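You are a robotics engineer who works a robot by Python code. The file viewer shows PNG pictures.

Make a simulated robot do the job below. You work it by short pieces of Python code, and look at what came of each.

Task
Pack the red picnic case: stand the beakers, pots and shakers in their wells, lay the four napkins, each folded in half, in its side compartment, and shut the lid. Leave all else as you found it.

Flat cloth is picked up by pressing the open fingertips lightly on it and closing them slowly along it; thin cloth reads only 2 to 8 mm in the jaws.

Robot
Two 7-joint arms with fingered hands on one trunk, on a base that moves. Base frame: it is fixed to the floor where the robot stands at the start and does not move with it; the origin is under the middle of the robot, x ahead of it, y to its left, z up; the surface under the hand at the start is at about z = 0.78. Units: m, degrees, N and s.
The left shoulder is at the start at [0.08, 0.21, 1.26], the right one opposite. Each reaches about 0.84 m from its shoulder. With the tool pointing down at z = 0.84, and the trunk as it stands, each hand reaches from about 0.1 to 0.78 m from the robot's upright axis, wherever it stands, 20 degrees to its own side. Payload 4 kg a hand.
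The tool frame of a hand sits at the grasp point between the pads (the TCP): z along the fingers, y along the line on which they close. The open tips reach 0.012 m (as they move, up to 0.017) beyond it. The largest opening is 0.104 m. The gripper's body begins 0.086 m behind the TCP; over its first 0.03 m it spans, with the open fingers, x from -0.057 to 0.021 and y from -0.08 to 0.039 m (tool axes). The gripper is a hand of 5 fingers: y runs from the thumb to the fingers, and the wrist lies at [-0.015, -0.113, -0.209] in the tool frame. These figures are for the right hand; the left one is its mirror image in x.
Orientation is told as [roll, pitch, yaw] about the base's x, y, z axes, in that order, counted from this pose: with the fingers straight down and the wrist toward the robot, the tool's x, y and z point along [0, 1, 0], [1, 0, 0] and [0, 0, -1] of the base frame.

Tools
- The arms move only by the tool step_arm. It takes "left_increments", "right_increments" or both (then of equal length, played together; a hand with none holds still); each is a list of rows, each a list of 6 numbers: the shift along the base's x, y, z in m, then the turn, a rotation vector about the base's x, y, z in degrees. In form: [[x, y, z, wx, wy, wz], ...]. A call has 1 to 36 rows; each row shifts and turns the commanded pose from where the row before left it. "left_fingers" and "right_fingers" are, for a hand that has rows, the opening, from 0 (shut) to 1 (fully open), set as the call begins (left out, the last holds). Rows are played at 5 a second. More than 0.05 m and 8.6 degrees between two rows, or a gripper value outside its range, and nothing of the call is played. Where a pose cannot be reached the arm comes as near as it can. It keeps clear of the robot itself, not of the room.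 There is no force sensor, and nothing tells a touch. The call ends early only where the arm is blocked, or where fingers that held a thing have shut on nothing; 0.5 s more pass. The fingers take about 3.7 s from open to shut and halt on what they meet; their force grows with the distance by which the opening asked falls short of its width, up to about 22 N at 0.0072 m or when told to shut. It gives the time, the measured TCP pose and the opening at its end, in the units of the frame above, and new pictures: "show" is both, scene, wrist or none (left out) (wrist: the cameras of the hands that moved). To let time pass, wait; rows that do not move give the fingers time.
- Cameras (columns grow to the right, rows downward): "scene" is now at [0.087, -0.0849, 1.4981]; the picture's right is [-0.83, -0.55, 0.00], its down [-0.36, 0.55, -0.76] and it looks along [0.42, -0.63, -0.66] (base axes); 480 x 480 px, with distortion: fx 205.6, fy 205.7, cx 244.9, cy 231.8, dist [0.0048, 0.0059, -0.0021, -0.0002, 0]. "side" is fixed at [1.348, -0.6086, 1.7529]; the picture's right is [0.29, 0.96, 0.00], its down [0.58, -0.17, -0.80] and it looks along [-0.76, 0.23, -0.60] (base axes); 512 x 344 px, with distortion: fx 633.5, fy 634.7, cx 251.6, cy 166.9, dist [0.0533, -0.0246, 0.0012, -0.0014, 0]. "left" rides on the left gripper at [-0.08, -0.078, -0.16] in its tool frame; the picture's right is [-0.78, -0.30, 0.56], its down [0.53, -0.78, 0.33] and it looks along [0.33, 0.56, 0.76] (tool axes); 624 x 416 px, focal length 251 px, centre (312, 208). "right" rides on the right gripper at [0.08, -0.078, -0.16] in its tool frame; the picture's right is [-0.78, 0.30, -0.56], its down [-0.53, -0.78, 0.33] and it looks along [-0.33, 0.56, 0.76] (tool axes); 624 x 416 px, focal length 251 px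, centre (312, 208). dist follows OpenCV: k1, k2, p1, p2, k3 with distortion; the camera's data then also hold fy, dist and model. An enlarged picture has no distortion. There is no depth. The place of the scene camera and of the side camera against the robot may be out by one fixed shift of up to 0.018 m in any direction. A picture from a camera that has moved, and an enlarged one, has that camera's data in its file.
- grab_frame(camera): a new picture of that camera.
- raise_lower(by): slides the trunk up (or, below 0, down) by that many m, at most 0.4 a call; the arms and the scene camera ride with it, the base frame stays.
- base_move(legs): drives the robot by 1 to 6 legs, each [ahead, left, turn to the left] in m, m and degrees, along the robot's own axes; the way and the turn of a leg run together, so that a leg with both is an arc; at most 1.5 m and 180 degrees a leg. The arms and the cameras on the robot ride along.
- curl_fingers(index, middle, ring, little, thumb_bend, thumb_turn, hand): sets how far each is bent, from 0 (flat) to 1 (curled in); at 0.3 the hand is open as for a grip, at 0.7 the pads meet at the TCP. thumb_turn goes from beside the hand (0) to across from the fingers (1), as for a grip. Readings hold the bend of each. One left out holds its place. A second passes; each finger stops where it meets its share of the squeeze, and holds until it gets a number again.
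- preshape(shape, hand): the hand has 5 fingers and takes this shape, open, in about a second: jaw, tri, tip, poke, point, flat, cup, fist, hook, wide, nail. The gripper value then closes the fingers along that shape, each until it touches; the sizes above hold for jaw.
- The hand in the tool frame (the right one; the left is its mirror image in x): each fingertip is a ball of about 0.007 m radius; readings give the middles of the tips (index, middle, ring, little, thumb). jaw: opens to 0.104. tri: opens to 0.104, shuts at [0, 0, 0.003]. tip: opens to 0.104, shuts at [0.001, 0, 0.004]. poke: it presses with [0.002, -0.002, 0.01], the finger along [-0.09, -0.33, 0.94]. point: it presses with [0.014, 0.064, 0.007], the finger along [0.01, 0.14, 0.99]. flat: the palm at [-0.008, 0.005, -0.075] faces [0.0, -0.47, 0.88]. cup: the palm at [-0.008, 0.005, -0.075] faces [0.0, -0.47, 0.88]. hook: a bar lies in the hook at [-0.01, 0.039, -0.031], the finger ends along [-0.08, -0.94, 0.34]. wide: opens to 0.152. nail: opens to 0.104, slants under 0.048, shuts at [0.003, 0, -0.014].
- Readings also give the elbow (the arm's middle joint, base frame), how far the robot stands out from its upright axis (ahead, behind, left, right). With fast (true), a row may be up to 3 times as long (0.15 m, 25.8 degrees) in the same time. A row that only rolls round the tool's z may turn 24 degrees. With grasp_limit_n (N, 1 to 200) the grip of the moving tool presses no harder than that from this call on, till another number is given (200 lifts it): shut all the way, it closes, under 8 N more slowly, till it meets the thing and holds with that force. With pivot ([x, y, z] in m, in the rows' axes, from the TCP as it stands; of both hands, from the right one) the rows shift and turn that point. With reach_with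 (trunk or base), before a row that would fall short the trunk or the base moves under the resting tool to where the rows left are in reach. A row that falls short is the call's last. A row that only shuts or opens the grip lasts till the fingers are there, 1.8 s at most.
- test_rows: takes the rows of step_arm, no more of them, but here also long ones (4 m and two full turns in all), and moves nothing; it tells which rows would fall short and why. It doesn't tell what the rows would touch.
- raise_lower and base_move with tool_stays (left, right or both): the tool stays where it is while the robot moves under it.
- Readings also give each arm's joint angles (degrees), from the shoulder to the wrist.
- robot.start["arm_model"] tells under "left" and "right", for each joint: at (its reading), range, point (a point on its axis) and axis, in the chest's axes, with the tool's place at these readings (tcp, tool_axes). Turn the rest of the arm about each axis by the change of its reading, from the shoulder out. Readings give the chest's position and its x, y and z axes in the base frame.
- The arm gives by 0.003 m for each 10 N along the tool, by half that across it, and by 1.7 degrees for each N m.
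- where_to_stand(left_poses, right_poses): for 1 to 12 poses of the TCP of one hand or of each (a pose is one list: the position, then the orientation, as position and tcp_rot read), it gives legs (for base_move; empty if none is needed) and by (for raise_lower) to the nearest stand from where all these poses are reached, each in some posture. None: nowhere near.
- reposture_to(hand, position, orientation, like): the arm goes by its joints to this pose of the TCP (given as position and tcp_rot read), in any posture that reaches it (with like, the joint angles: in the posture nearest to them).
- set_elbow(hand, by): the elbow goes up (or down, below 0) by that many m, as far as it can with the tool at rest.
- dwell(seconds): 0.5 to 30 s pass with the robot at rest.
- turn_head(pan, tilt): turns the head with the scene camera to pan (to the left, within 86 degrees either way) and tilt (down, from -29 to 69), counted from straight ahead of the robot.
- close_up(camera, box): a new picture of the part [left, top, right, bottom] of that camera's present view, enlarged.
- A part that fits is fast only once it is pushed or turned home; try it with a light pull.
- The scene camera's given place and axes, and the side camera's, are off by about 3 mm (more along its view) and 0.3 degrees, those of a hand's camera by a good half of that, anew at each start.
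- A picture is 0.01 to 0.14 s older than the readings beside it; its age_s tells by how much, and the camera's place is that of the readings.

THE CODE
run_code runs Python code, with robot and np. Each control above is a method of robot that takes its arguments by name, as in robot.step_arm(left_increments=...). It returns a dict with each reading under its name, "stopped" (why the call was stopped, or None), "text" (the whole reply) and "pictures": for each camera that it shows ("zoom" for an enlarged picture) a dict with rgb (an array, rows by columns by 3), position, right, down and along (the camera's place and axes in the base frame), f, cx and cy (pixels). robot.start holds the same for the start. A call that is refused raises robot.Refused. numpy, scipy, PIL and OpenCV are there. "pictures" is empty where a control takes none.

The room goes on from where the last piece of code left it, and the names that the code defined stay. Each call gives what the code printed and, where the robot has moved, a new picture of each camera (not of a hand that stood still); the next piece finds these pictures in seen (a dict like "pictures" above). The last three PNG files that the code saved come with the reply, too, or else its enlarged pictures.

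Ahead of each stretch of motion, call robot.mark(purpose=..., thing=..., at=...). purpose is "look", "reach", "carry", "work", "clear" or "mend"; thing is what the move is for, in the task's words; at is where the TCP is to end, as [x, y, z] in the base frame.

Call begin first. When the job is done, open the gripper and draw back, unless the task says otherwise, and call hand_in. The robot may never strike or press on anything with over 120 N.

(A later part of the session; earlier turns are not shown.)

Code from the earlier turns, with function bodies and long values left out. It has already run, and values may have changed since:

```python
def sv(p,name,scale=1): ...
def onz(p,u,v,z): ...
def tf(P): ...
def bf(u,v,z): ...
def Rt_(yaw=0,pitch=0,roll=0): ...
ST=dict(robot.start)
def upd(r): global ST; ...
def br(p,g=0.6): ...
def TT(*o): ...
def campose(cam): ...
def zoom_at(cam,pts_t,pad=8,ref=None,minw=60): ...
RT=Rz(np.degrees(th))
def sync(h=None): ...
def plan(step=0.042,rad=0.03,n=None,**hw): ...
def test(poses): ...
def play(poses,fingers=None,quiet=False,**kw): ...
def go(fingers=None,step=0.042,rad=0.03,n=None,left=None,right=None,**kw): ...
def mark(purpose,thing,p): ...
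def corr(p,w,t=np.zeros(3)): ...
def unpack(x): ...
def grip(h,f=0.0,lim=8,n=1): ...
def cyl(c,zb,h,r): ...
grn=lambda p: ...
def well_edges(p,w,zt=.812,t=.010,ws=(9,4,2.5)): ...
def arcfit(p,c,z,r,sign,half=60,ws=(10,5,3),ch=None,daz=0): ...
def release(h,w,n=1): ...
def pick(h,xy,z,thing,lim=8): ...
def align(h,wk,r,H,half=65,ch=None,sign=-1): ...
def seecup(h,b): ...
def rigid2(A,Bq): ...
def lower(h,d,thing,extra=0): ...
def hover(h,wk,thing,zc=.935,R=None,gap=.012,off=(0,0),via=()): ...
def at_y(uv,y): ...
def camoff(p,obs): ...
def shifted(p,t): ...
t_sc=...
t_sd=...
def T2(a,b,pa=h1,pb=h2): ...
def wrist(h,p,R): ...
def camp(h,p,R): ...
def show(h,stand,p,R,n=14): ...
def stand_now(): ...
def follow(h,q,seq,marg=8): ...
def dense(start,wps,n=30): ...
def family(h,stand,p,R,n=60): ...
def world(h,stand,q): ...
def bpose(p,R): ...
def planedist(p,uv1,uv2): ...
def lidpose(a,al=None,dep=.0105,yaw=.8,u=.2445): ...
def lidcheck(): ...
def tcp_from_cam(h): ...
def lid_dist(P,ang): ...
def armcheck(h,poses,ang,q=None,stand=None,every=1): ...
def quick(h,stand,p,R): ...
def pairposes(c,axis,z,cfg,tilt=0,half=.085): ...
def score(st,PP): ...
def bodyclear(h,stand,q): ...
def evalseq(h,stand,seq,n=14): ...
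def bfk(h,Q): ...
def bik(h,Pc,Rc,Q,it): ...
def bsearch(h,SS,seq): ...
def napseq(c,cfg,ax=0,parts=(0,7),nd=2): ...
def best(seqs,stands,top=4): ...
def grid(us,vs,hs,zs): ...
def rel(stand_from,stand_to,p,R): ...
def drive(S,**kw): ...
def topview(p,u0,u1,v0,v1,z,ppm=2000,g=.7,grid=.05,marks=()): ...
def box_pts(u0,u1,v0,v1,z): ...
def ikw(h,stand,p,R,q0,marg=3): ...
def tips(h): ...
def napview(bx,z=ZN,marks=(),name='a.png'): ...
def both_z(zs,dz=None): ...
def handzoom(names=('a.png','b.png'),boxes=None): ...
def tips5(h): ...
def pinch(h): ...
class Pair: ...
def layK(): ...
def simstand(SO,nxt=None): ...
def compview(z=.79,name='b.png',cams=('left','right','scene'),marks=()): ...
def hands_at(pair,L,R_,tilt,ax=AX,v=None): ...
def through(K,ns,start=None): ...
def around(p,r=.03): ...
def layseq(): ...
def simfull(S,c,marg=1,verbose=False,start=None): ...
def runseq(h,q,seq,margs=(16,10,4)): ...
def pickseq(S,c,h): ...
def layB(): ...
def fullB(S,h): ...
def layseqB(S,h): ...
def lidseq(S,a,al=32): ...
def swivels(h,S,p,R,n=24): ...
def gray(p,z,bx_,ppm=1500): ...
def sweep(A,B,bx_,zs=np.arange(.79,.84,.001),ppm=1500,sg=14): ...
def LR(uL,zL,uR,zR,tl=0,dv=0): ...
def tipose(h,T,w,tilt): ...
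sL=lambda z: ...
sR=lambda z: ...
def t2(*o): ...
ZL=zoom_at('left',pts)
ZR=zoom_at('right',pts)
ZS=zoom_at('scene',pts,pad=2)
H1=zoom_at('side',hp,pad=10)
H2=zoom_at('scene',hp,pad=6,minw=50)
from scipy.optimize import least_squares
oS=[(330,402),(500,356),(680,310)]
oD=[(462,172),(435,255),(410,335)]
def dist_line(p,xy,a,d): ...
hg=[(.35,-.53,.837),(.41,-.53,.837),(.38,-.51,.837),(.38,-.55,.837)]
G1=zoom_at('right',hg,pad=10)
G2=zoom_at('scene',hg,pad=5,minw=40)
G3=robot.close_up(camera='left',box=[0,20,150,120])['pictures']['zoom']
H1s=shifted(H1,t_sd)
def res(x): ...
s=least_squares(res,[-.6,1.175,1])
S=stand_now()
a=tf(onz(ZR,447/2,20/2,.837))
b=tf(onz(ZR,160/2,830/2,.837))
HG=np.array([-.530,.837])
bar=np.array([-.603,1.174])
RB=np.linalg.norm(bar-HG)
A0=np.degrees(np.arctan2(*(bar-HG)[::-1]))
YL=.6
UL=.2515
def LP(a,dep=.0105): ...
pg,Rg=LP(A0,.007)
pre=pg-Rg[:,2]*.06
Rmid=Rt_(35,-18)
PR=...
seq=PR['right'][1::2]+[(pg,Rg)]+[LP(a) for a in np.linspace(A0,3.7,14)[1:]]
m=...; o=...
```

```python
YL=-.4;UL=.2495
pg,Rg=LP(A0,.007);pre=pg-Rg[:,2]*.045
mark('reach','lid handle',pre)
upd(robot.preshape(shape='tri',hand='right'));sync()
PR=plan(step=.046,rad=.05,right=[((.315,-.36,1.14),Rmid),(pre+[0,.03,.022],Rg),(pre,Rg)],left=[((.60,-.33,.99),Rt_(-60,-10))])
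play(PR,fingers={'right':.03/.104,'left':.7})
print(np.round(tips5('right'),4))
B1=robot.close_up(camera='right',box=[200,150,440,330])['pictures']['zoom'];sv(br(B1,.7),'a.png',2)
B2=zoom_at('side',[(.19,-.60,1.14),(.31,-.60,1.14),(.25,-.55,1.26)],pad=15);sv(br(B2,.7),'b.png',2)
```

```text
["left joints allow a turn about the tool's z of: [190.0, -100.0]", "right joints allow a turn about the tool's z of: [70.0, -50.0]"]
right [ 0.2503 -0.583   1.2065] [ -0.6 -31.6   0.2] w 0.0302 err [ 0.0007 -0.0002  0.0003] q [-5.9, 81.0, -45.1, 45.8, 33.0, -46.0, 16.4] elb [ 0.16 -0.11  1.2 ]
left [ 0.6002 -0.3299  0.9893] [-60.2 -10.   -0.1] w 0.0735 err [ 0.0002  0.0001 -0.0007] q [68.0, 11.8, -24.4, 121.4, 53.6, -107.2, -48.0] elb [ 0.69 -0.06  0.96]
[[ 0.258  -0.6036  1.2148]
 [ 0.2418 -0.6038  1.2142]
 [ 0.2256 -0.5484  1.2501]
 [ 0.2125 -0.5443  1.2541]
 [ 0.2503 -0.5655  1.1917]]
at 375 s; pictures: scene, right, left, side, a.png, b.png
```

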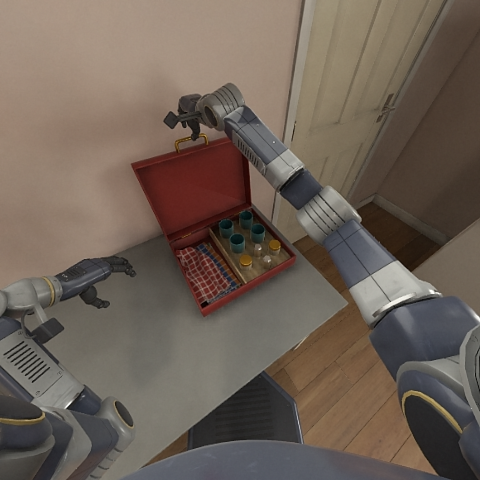

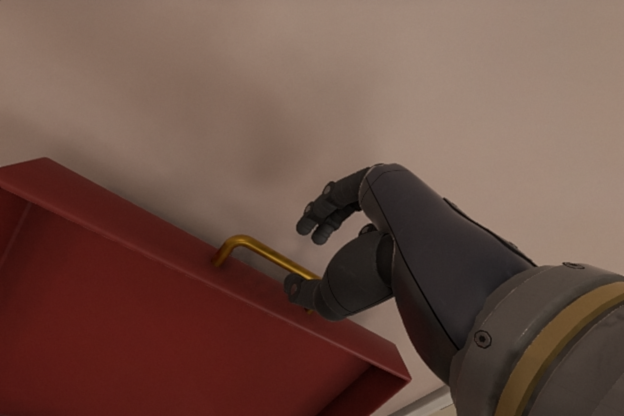

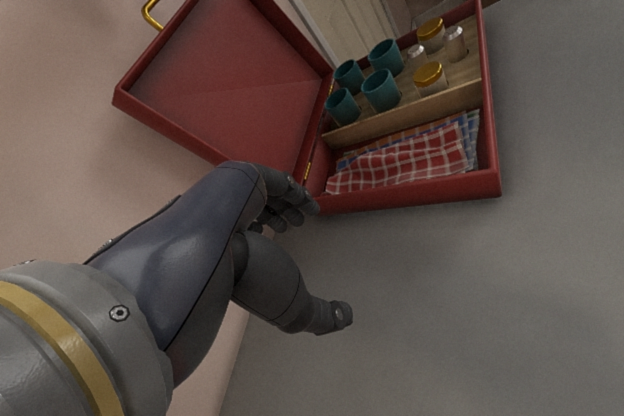

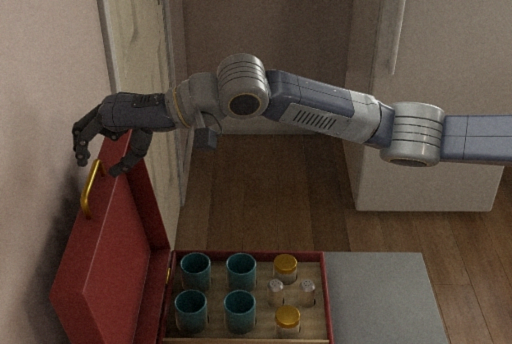

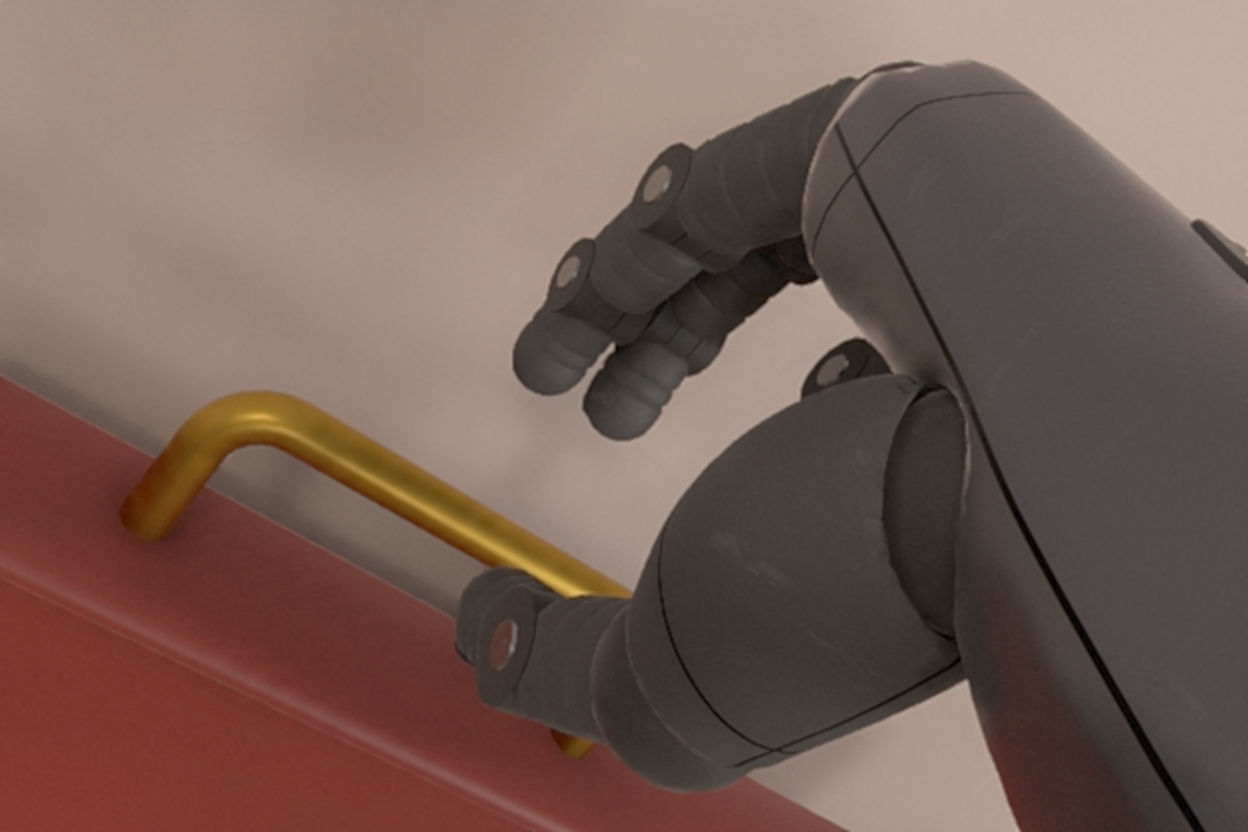

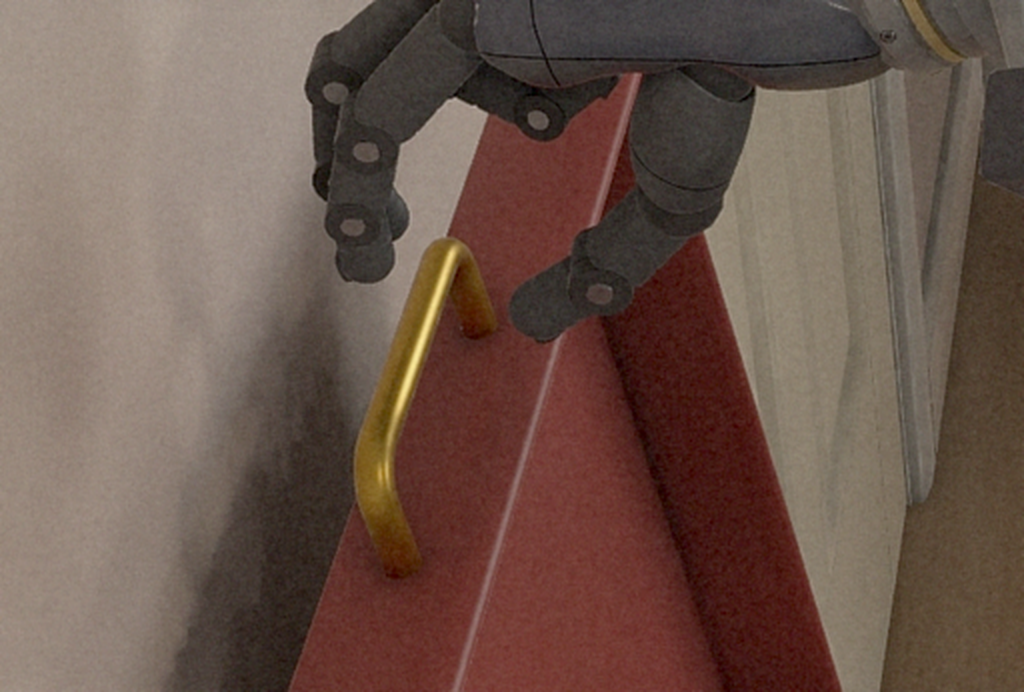

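```python
oB=[(330,448),(450,516),(570,583)]
def res(x):
    a=bf(.25,x[0],x[1]);d=bf(.35,x[0]+.1*np.tan(np.radians(x[2])),x[1])-a
    return [dist_line(B1,q,a,d) for q in oB]+[dist_line(H1s,q,a,d) for q in oD]+[.5*dist_line(H2,q,a,d) for q in oS]
s=least_squares(res,[-.6,1.175,1]);print(s.x,np.round(s.fun,4))
print(t2((B1,147,520),(H1s,430,508)))
pts=box_pts(.05,.45,-.53,-.21,.80)+box_pts(.05,.45,-.53,-.21,.86)
Z=zoom_at('scene',pts,pad=2);sv(br(Z,.7),'a.png',2)
Z2=zoom_at('side',box_pts(.05,.30,-.53,-.21,.84),pad=10);sv(br(Z2,.7),'b.png',2)
Z3=zoom_at('left',pts,pad=2);sv(br(Z3,.7),'c.png',2)
```

```text
[-0.603   1.1742  0.0775] [-0.0001  0.0001  0.0001 -0.0001 -0.0001  0.0001 -0.0001 -0.0001  0.0001]
(array([ 0.298, -0.601,  1.141]), array([0.0008, 0.0008]))
at 375 s; pictures: a.png, b.png, c.png
```

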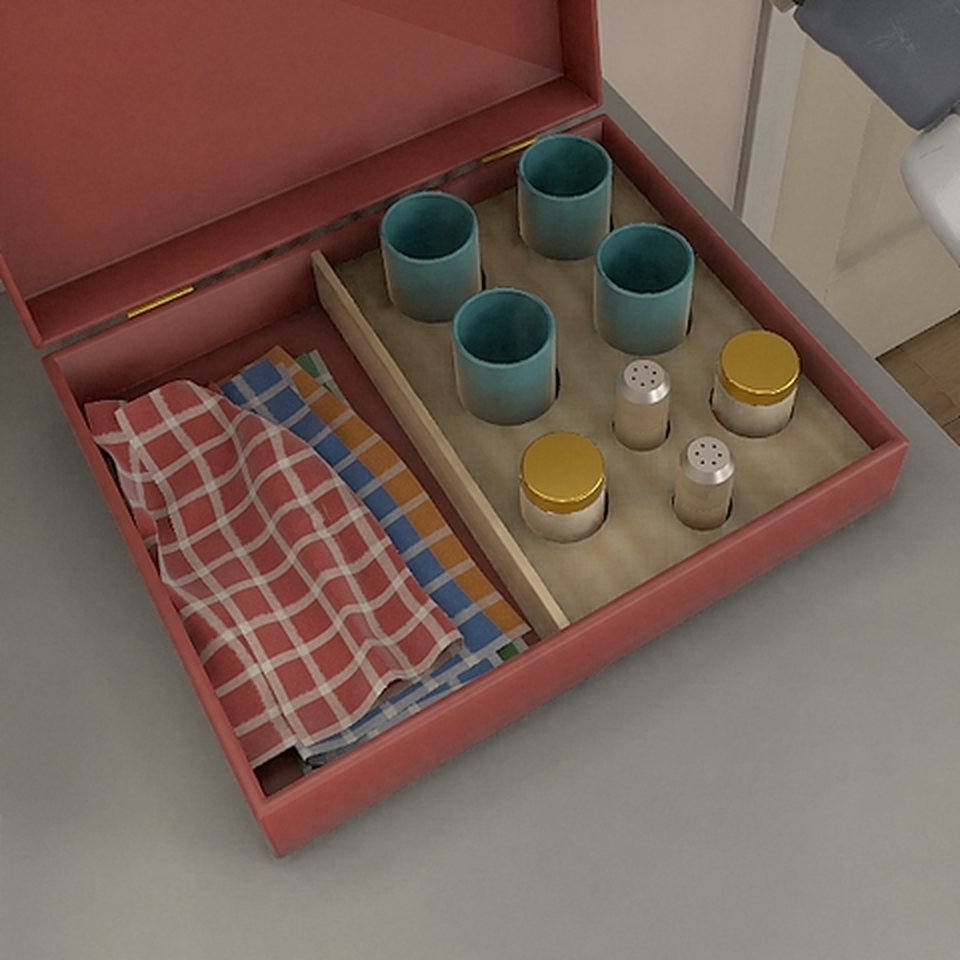

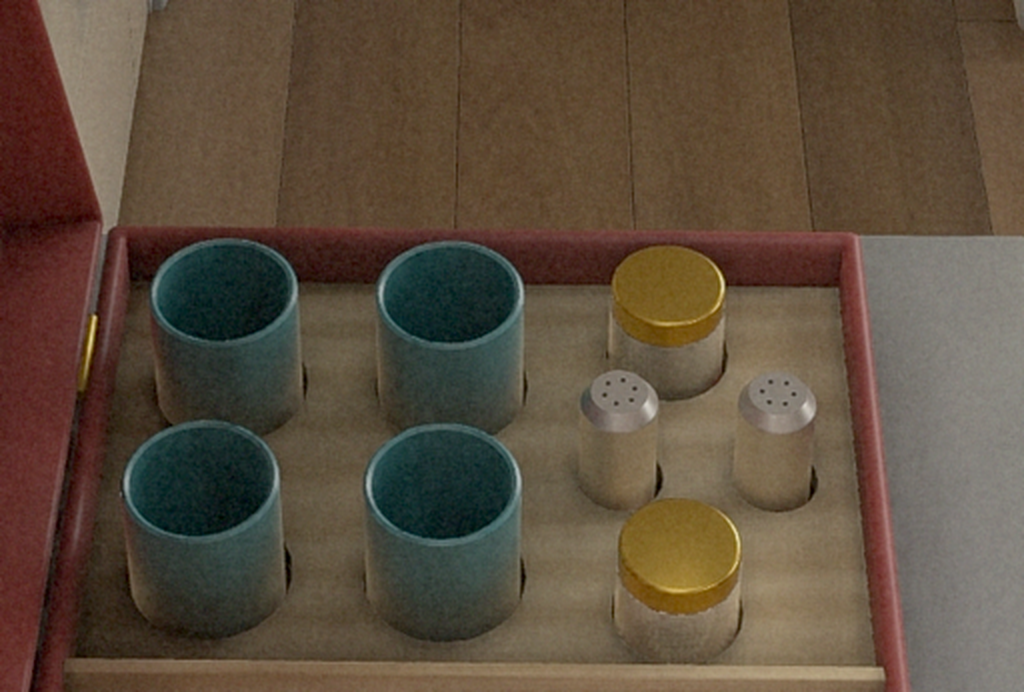

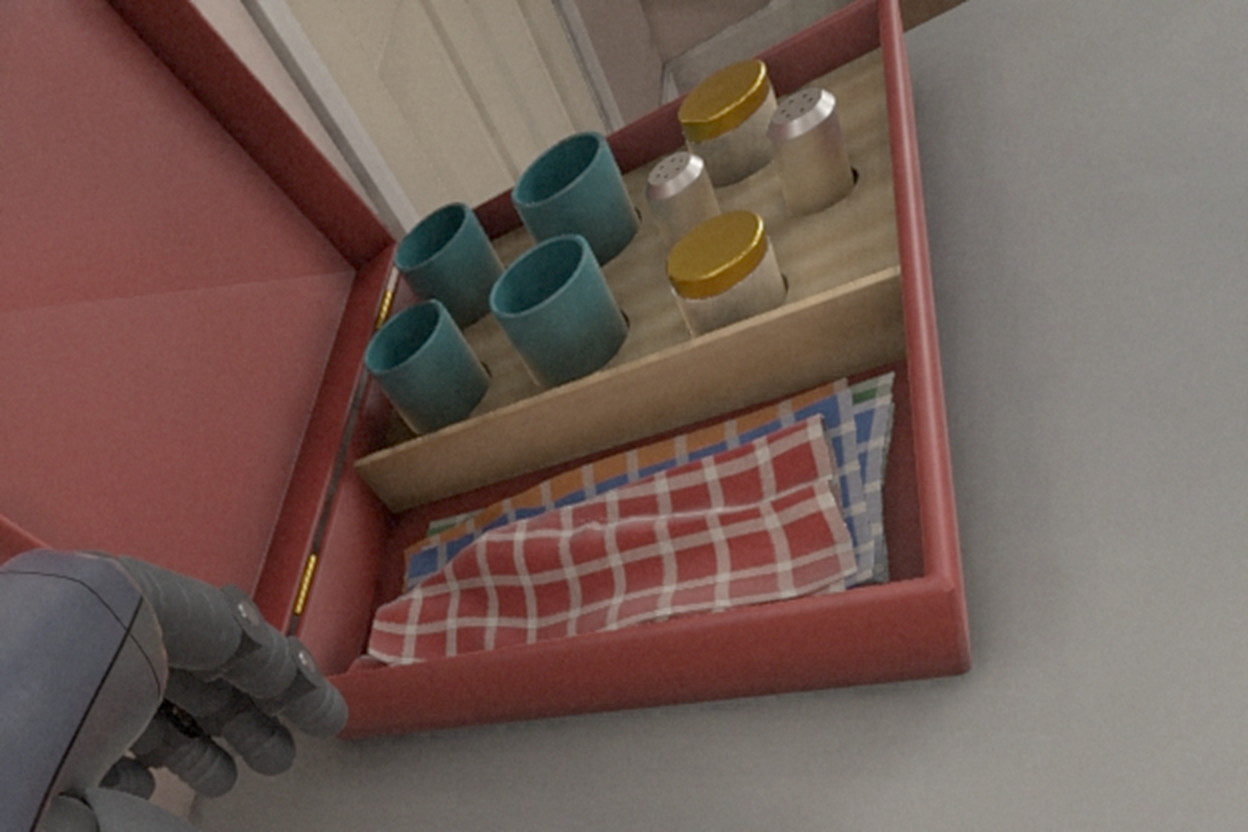

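```python
mark('reach','lid handle',pg)
go(right=[(pg,Rg)],step=.016)
grip('right',0,15)
print(np.round(tips5('right'),4))
lidcheck()
```

```text
["right joints allow a turn about the tool's z of: [60.0, -40.0]"]
right [ 0.2501 -0.6068  1.1684] [ -0.6 -31.5   0.2] w 0.03 err [ 0.0007 -0.0001  0.0003] q [-9.5, 80.1, -44.9, 36.2, 33.5, -38.2, 13.4] elb [ 0.18 -0.12  1.19]
["right joints allow a turn about the tool's z of: [60.0, -30.0]"]
right [ 0.2501 -0.6071  1.1665] [ -0.6 -31.4   0.2] w 0.0 err [ 0.0006 -0.0004 -0.0016] q [-9.3, 79.9, -44.9, 36.8, 33.1, -38.4, 13.8] elb [ 0.18 -0.12  1.19]
[[0.0069, 0.0027, 0.0033], [-0.0085, -0.0006, 0.0022], [-0.0242, -0.0074, -0.0619], [-0.0359, -0.0078, -0.0669], [0.0003, -0.0061, 0.0018]]
[[ 0.257  -0.6112  1.1651]
 [ 0.2416 -0.6077  1.1643]
 [ 0.2261 -0.5683  1.2154]
 [ 0.2144 -0.5653  1.2194]
 [ 0.2505 -0.6028  1.1618]]
at 379 s; pictures: scene, right, side, b.png, a.png
```

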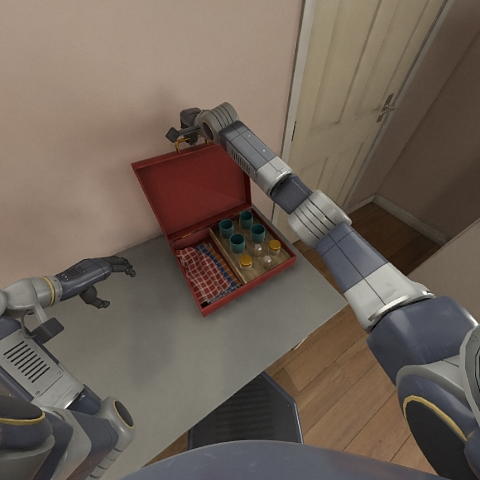

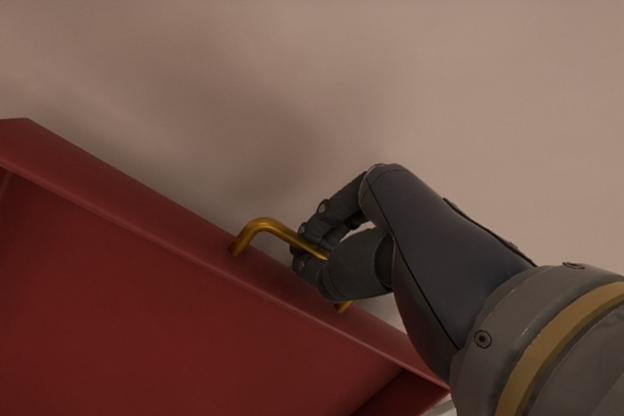

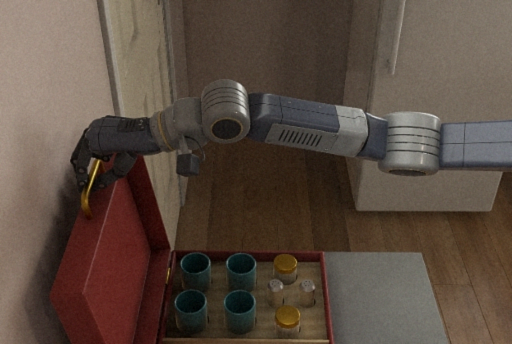

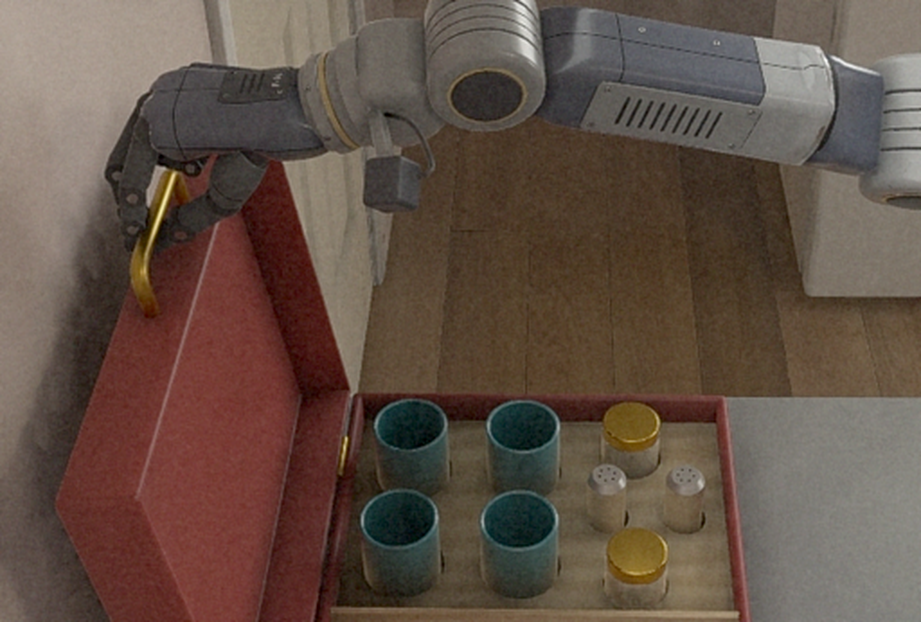

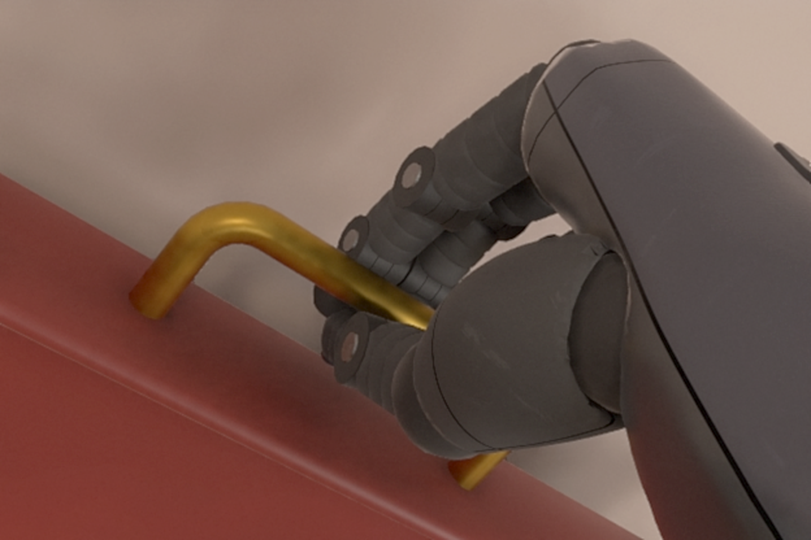

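```python
n=26
w=np.r_[.4,.75,np.ones(12)*1.1,np.ones(8)*.9,.8,.7,.55,.35];fr=np.cumsum(w)/w.sum()
arc=[LP(A0+(8.5-A0)*f) for f in fr]
print(test({'right':arc}))
mark('work','lid',LP(3.7)[0])
r=play({'right':arc});print(r['stopped'])
print(np.round(tips5('right'),4))
lidcheck()
Z3=zoom_at('left',box_pts(.2,.45,-.53,-.17,.80)+box_pts(.2,.45,-.53,-.17,.92),pad=2);sv(br(Z3,.7),'c.png',2)
```

```text
every row is in reach
right fingertips at the last pose, as now bent (base frame): [[0.707, -0.233, 0.878], [0.693, -0.225, 0.877], [0.69, -0.183, 0.927], [0.68, -0.176, 0.931], [0.703, -0.224, 0.874]]
["right joints allow a turn about the tool's z of: [20.0, -130.0]"]
right [ 0.2528 -0.1974  0.8829] [ -0.7 -32.8   0. ] w 0.0 err [ 0.0004 -0.0027  0.0037] q [-8.1, -26.4, -1.1, 112.4, 44.5, -23.3, -48.6] elb [0.33 0.3  1.  ]
None
[[ 0.2625 -0.2046  0.8812]
 [ 0.2449 -0.1981  0.88  ]
 [ 0.2284 -0.1572  0.9348]
 [ 0.2166 -0.1539  0.94  ]
 [ 0.2534 -0.1923  0.8762]]
at 385 s; pictures: scene, right, side, b.png, a.png, c.png
```

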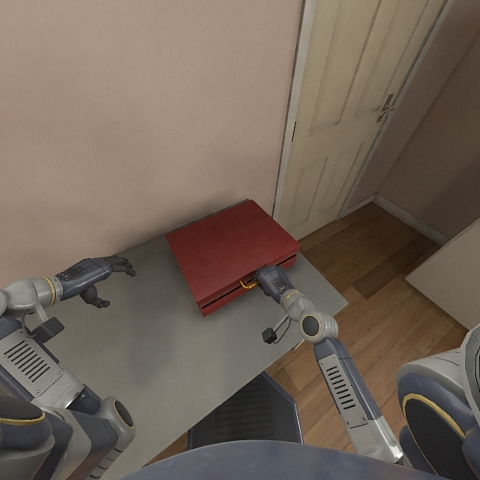

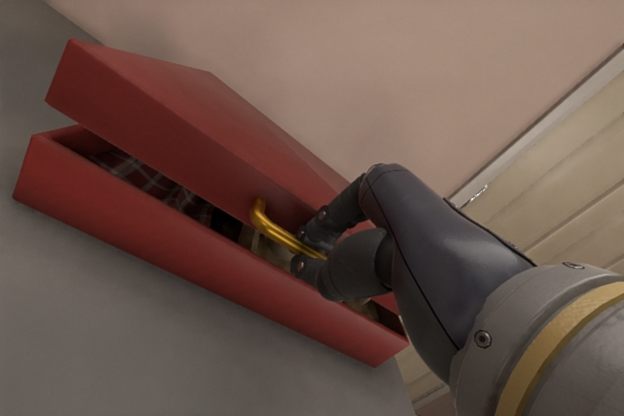

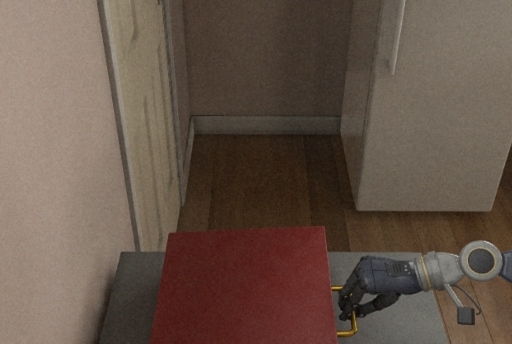

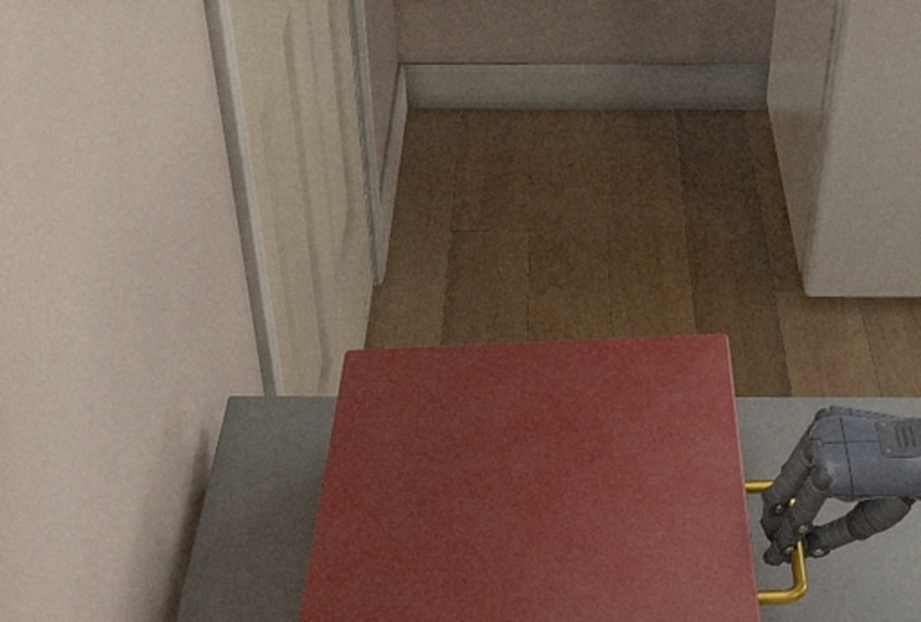

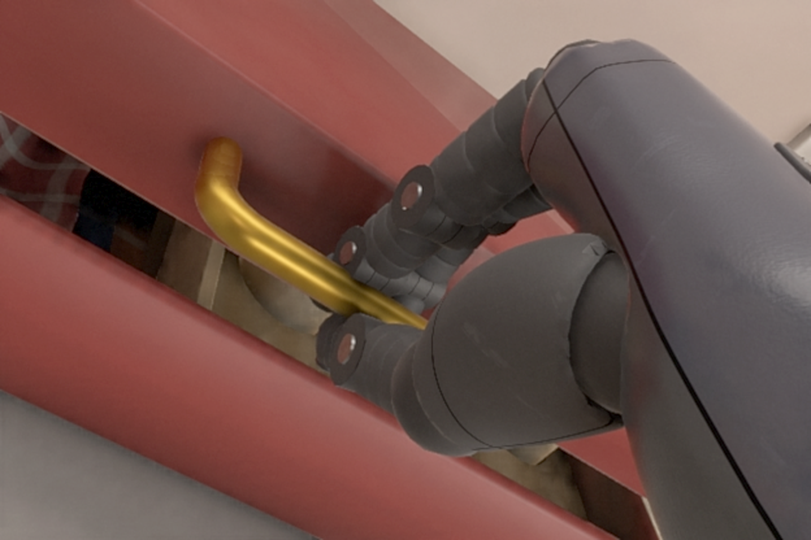

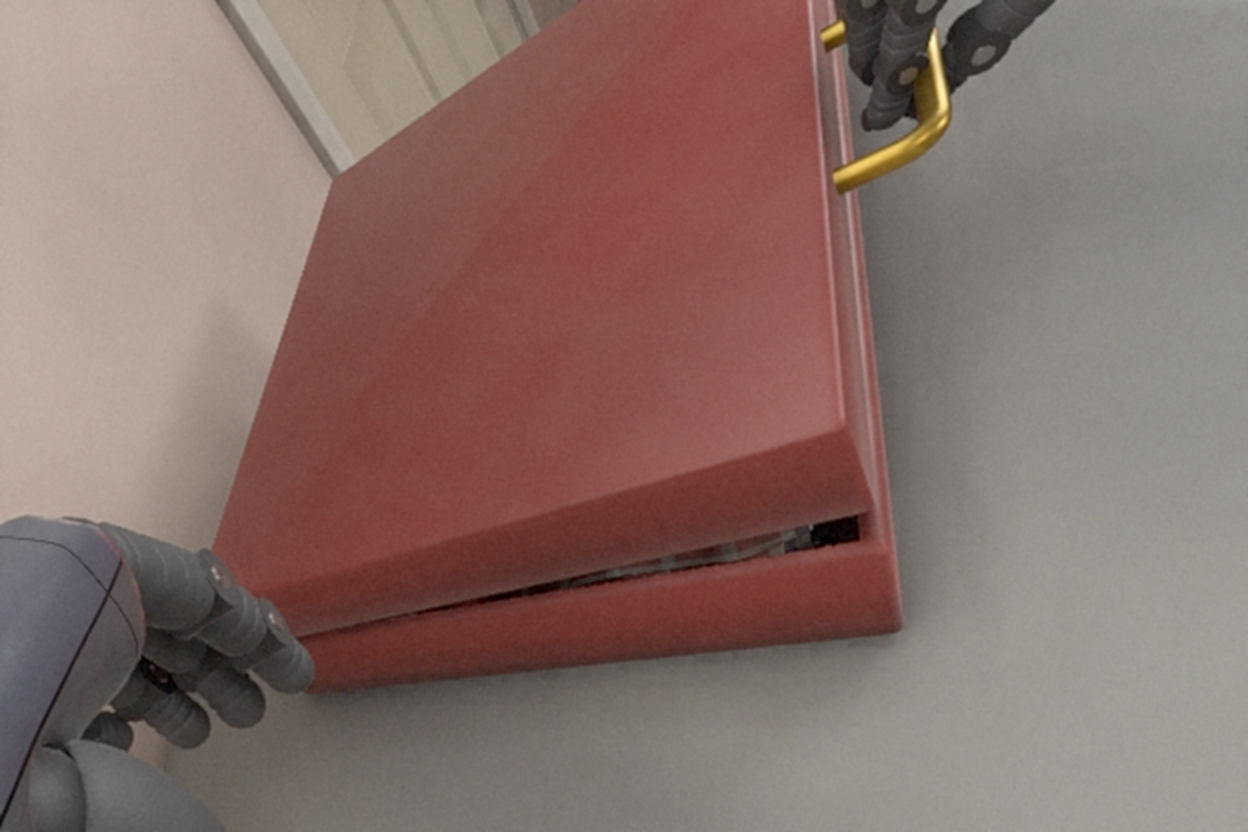

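```python
Rr=campose('right')
print('rim corner',TT((Z3,890/2,545/2),(Rr,31,135)))
print('foot corner',TT((Z3,900/2,628/2),(Rr,12,197)))
print('lid low corner',TT((Z3,874/2,510/2),(Rr,45,101)))
print('lid top corner',TT((Z3,845/2,425/2),(Rr,69,40)))
print('foot of handle',TT((Z3,838/2,184/2),(Rr,258,204)))
print(r['text'])
```

```text
rim corner (array([ 0.4439, -0.2207,  0.8389]), [0.0008, 0.0008])
foot corner (array([ 0.4448, -0.2226,  0.7816]), [0.0008, 0.0008])
lid low corner (array([ 0.445 , -0.2236,  0.8633]), [0.0017, 0.0017])
lid top corner (array([ 0.4435, -0.2258,  0.9052]), [0.0008, 0.0008])
foot of handle (array([ 0.3019, -0.2212,  0.8845]), [0.0003, 0.0003])
time_s: 385.2
left_position: [0.9948, -0.4576, 0.9888]
left_tcp_rot: [-0.2, -9.9, -166.9]
left_width: 0.0735
left_shape: jaw
left_bend: [0.42, 0.42, 0.42, 0.42, 0.42, 0.99]
left_fingertips: [[-0.0063, 0.0429, 0.004], [0.0109, 0.0431, 0.0042], [0.0272, 0.0434, -0.0001], [0.0431, 0.0462, -0.0143], [0.0001, -0.0433, 0.0036]]
left_joint angles: [67.8, 12.0, -24.4, 121.3, 53.5, -107.0, -47.8]
left_elbow: [1.162, -0.227, 0.961]
right_position: [0.7005, -0.2295, 0.8829]
right_tcp_rot: [0.0, -32.8, -107.4]
right_width: 0.0
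right_shape: tri
right_bend: [0.67, 0.72, 1.0, 1.0, 0.7, 1.0]
right_fingertips: [[0.0098, 0.0051, 0.0053], [-0.0079, -0.0009, 0.0029], [-0.0249, -0.0054, -0.0652], [-0.0367, -0.0052, -0.0713], [0.0006, -0.0079, 0.0029]]
right_joint angles: [-8.1, -26.4, -1.1, 112.4, 44.5, -23.3, -48.6]
right_elbow: [0.921, 0.224, 0.999]
right joints allow a turn about the tool's z of: [20.0, -130.0]
trunk travel left (down, up): [-0.633, 0.207]
robot x, y, heading: [1.0417, 0.0167, -133.6]
stands out: [0.44, 0.27, 0.44, 0.28]
chest position: [1.039, 0.0095, 1.2583]
chest axes: [[-0.6926, -0.7213, -0.0029], [0.7213, -0.6926, -0.0016], [-0.0009, -0.0032, 1.0]]
head pan, tilt: [-5.1, 50.0]
at 385 s; pictures: none, as the robot has not moved
```

```python
arc=[LP(a) for a in (7.2,5.8,4.6,3.8,3.4)]
print(test({'right':arc}))
r=play({'right':arc});print(r['stopped'],ST['right_fingertips'])
Rr=robot.close_up(camera='right',box=[0,20,420,300])['pictures']['zoom'];sv(br(Rr,.7),'a.png',2)
Z3=zoom_at('left',box_pts(.3,.45,-.53,-.17,.78)+box_pts(.3,.45,-.53,-.17,.89),pad=2);sv(br(Z3,.7),'c.png',2)
Z=zoom_at('scene',box_pts(.05,.45,-.26,-.17,.78)+box_pts(.05,.45,-.26,-.17,.89),pad=2);sv(br(Z,.7),'b.png',2)
```

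```text
every row is in reach
right fingertips at the last pose, as now bent (base frame): [[0.709, -0.234, 0.847], [0.694, -0.223, 0.845], [0.69, -0.18, 0.9], [0.68, -0.172, 0.905], [0.705, -0.22, 0.842]]
["right joints allow a turn about the tool's z of: [20.0, -160.0]"]
right [ 0.2529 -0.1949  0.8588] [ -0.9 -33.3   0. ] w 0.0 err [ 0.0005 -0.0034  0.0102] q [-14.1, -26.7, 2.5, 107.6, 53.1, -17.5, -55.5] elb [0.32 0.31 1.  ]
None [[0.0098, 0.0051, 0.0053], [-0.0079, -0.0009, 0.0029], [-0.0249, -0.0054, -0.0652], [-0.0367, -0.0052, -0.0713], [0.0006, -0.0079, 0.0029]]
at 386 s; pictures: scene, right, side, a.png, c.png, b.png
```

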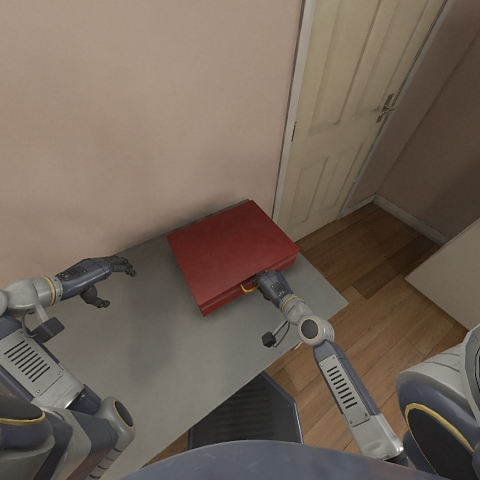

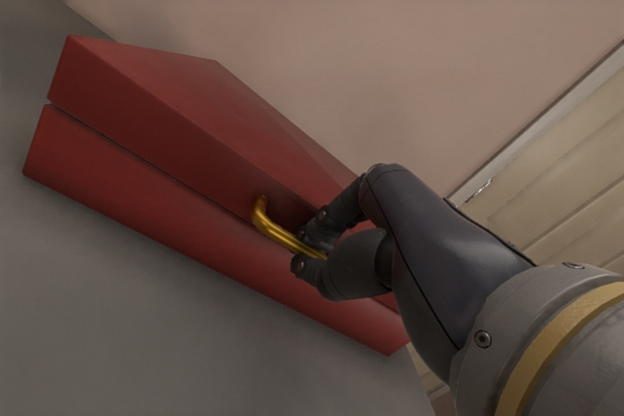

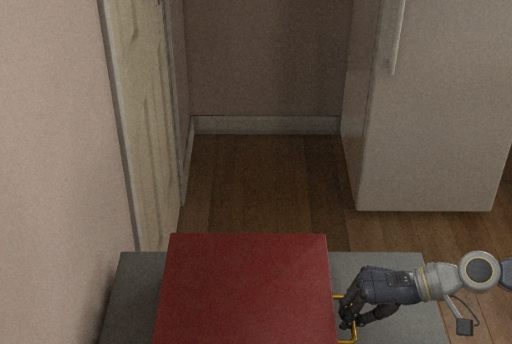

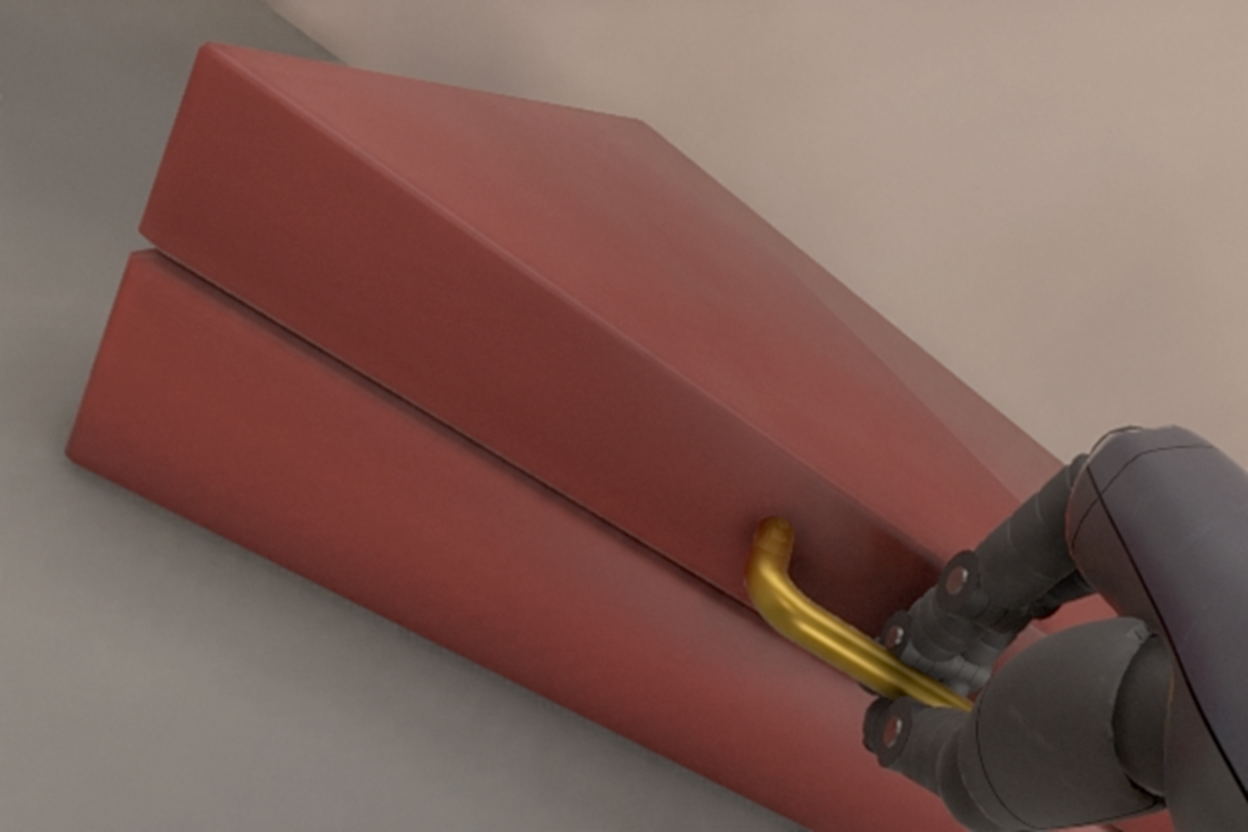

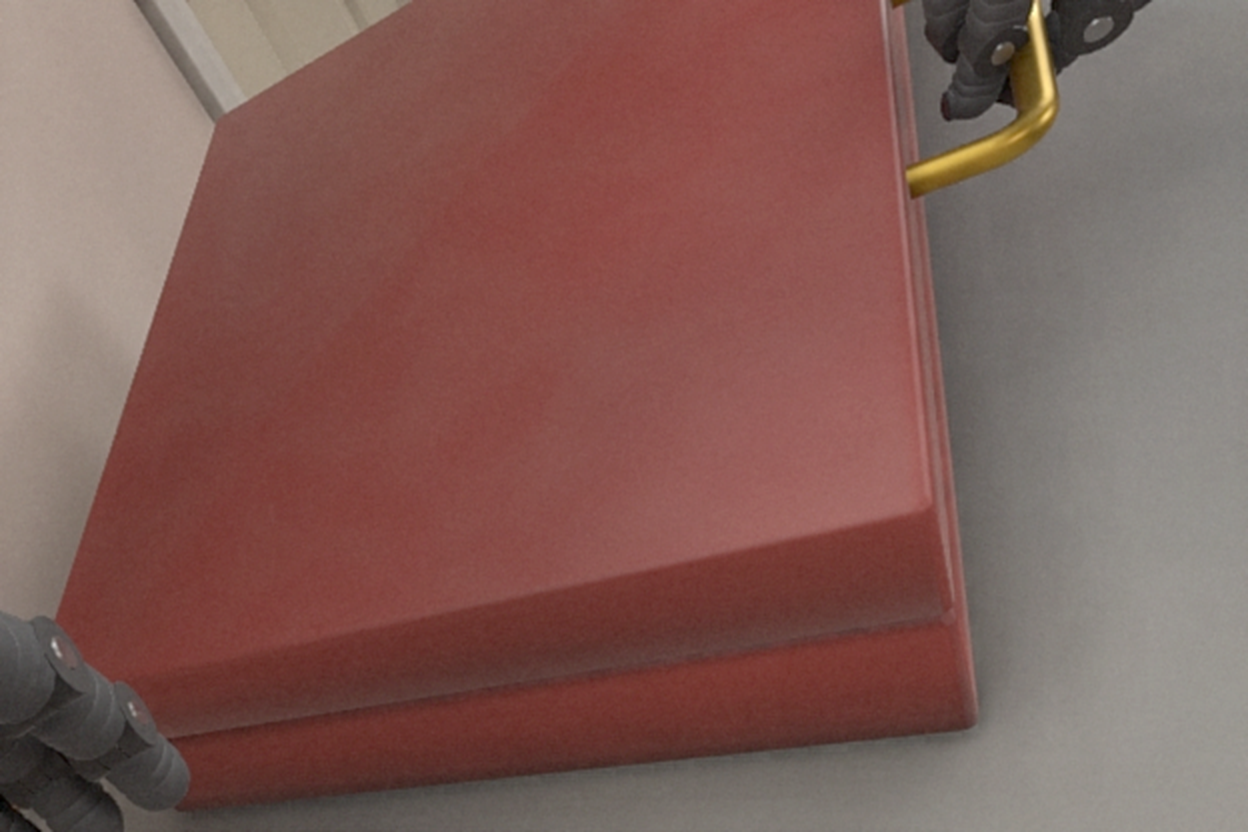

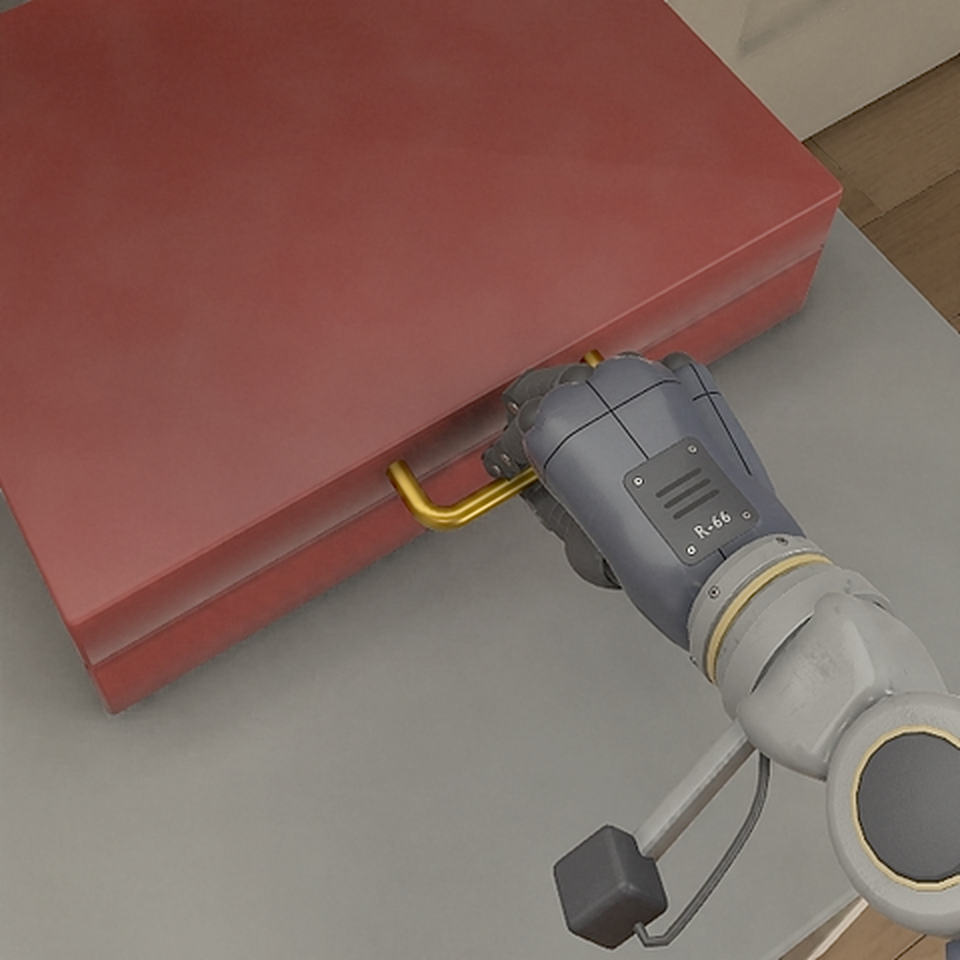

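```python
Zs=zoom_at('scene',box_pts(.05,.45,-.54,-.2,.78)+box_pts(.05,.45,-.54,-.2,.89),pad=2);sv(br(Zs,.7),'a.png',2)
Za=zoom_at('left',box_pts(.445,.445,-.25,-.21,.82)+box_pts(.445,.445,-.25,-.21,.86),pad=2,minw=70)
Zb=zoom_at('left',box_pts(.445,.445,-.50,-.46,.82)+box_pts(.445,.445,-.50,-.46,.86),pad=2,minw=70)
sv(np.hstack([br(Zb,.6),br(Za,.6)]),'b.png',1.2)
Zc=robot.close_up(camera='right',box=[15,70,105,130])['pictures']['zoom'];Zd=robot.close_up(camera='right',box=[340,280,430,340])['pictures']['zoom']
sv(np.hstack([br(Zc,.6),br(Zd,.6)]),'c.png',1.2)
print(r['text'])
```

```text
time_s: 386.3
left_position: [0.9951, -0.4571, 0.9891]
left_tcp_rot: [-0.2, -10.0, -166.9]
left_width: 0.0735
left_shape: jaw
left_bend: [0.42, 0.42, 0.42, 0.42, 0.42, 0.99]
left_fingertips: [[-0.0063, 0.0429, 0.004], [0.0109, 0.0431, 0.0042], [0.0272, 0.0434, -0.0001], [0.0431, 0.0462, -0.0143], [0.0001, -0.0433, 0.0036]]
left_joint angles: [67.8, 11.9, -24.5, 121.3, 53.5, -107.0, -47.8]
left_elbow: [1.162, -0.227, 0.961]
right_position: [0.7013, -0.2272, 0.8588]
right_tcp_rot: [0.0, -33.3, -107.6]
right_width: 0.0
right_shape: tri
right_bend: [0.67, 0.72, 1.0, 1.0, 0.7, 1.0]
right_fingertips: [[0.0098, 0.0051, 0.0053], [-0.0079, -0.0009, 0.0029], [-0.0249, -0.0054, -0.0652], [-0.0367, -0.0052, -0.0713], [0.0006, -0.0079, 0.0029]]
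right_joint angles: [-14.1, -26.7, 2.5, 107.6, 53.1, -17.5, -55.5]
right_elbow: [0.91, 0.233, 1.0]
right joints allow a turn about the tool's z of: [20.0, -160.0]
trunk travel left (down, up): [-0.633, 0.207]
robot x, y, heading: [1.0417, 0.0168, -133.6]
stands out: [0.44, 0.27, 0.44, 0.3]
chest position: [1.0396, 0.0101, 1.2585]
chest axes: [[-0.6927, -0.7213, -0.0022], [0.7213, -0.6927, -0.0015], [-0.0004, -0.0026, 1.0]]
head pan, tilt: [-5.1, 50.0]
at 386 s; pictures: a.png, b.png, c.png
```

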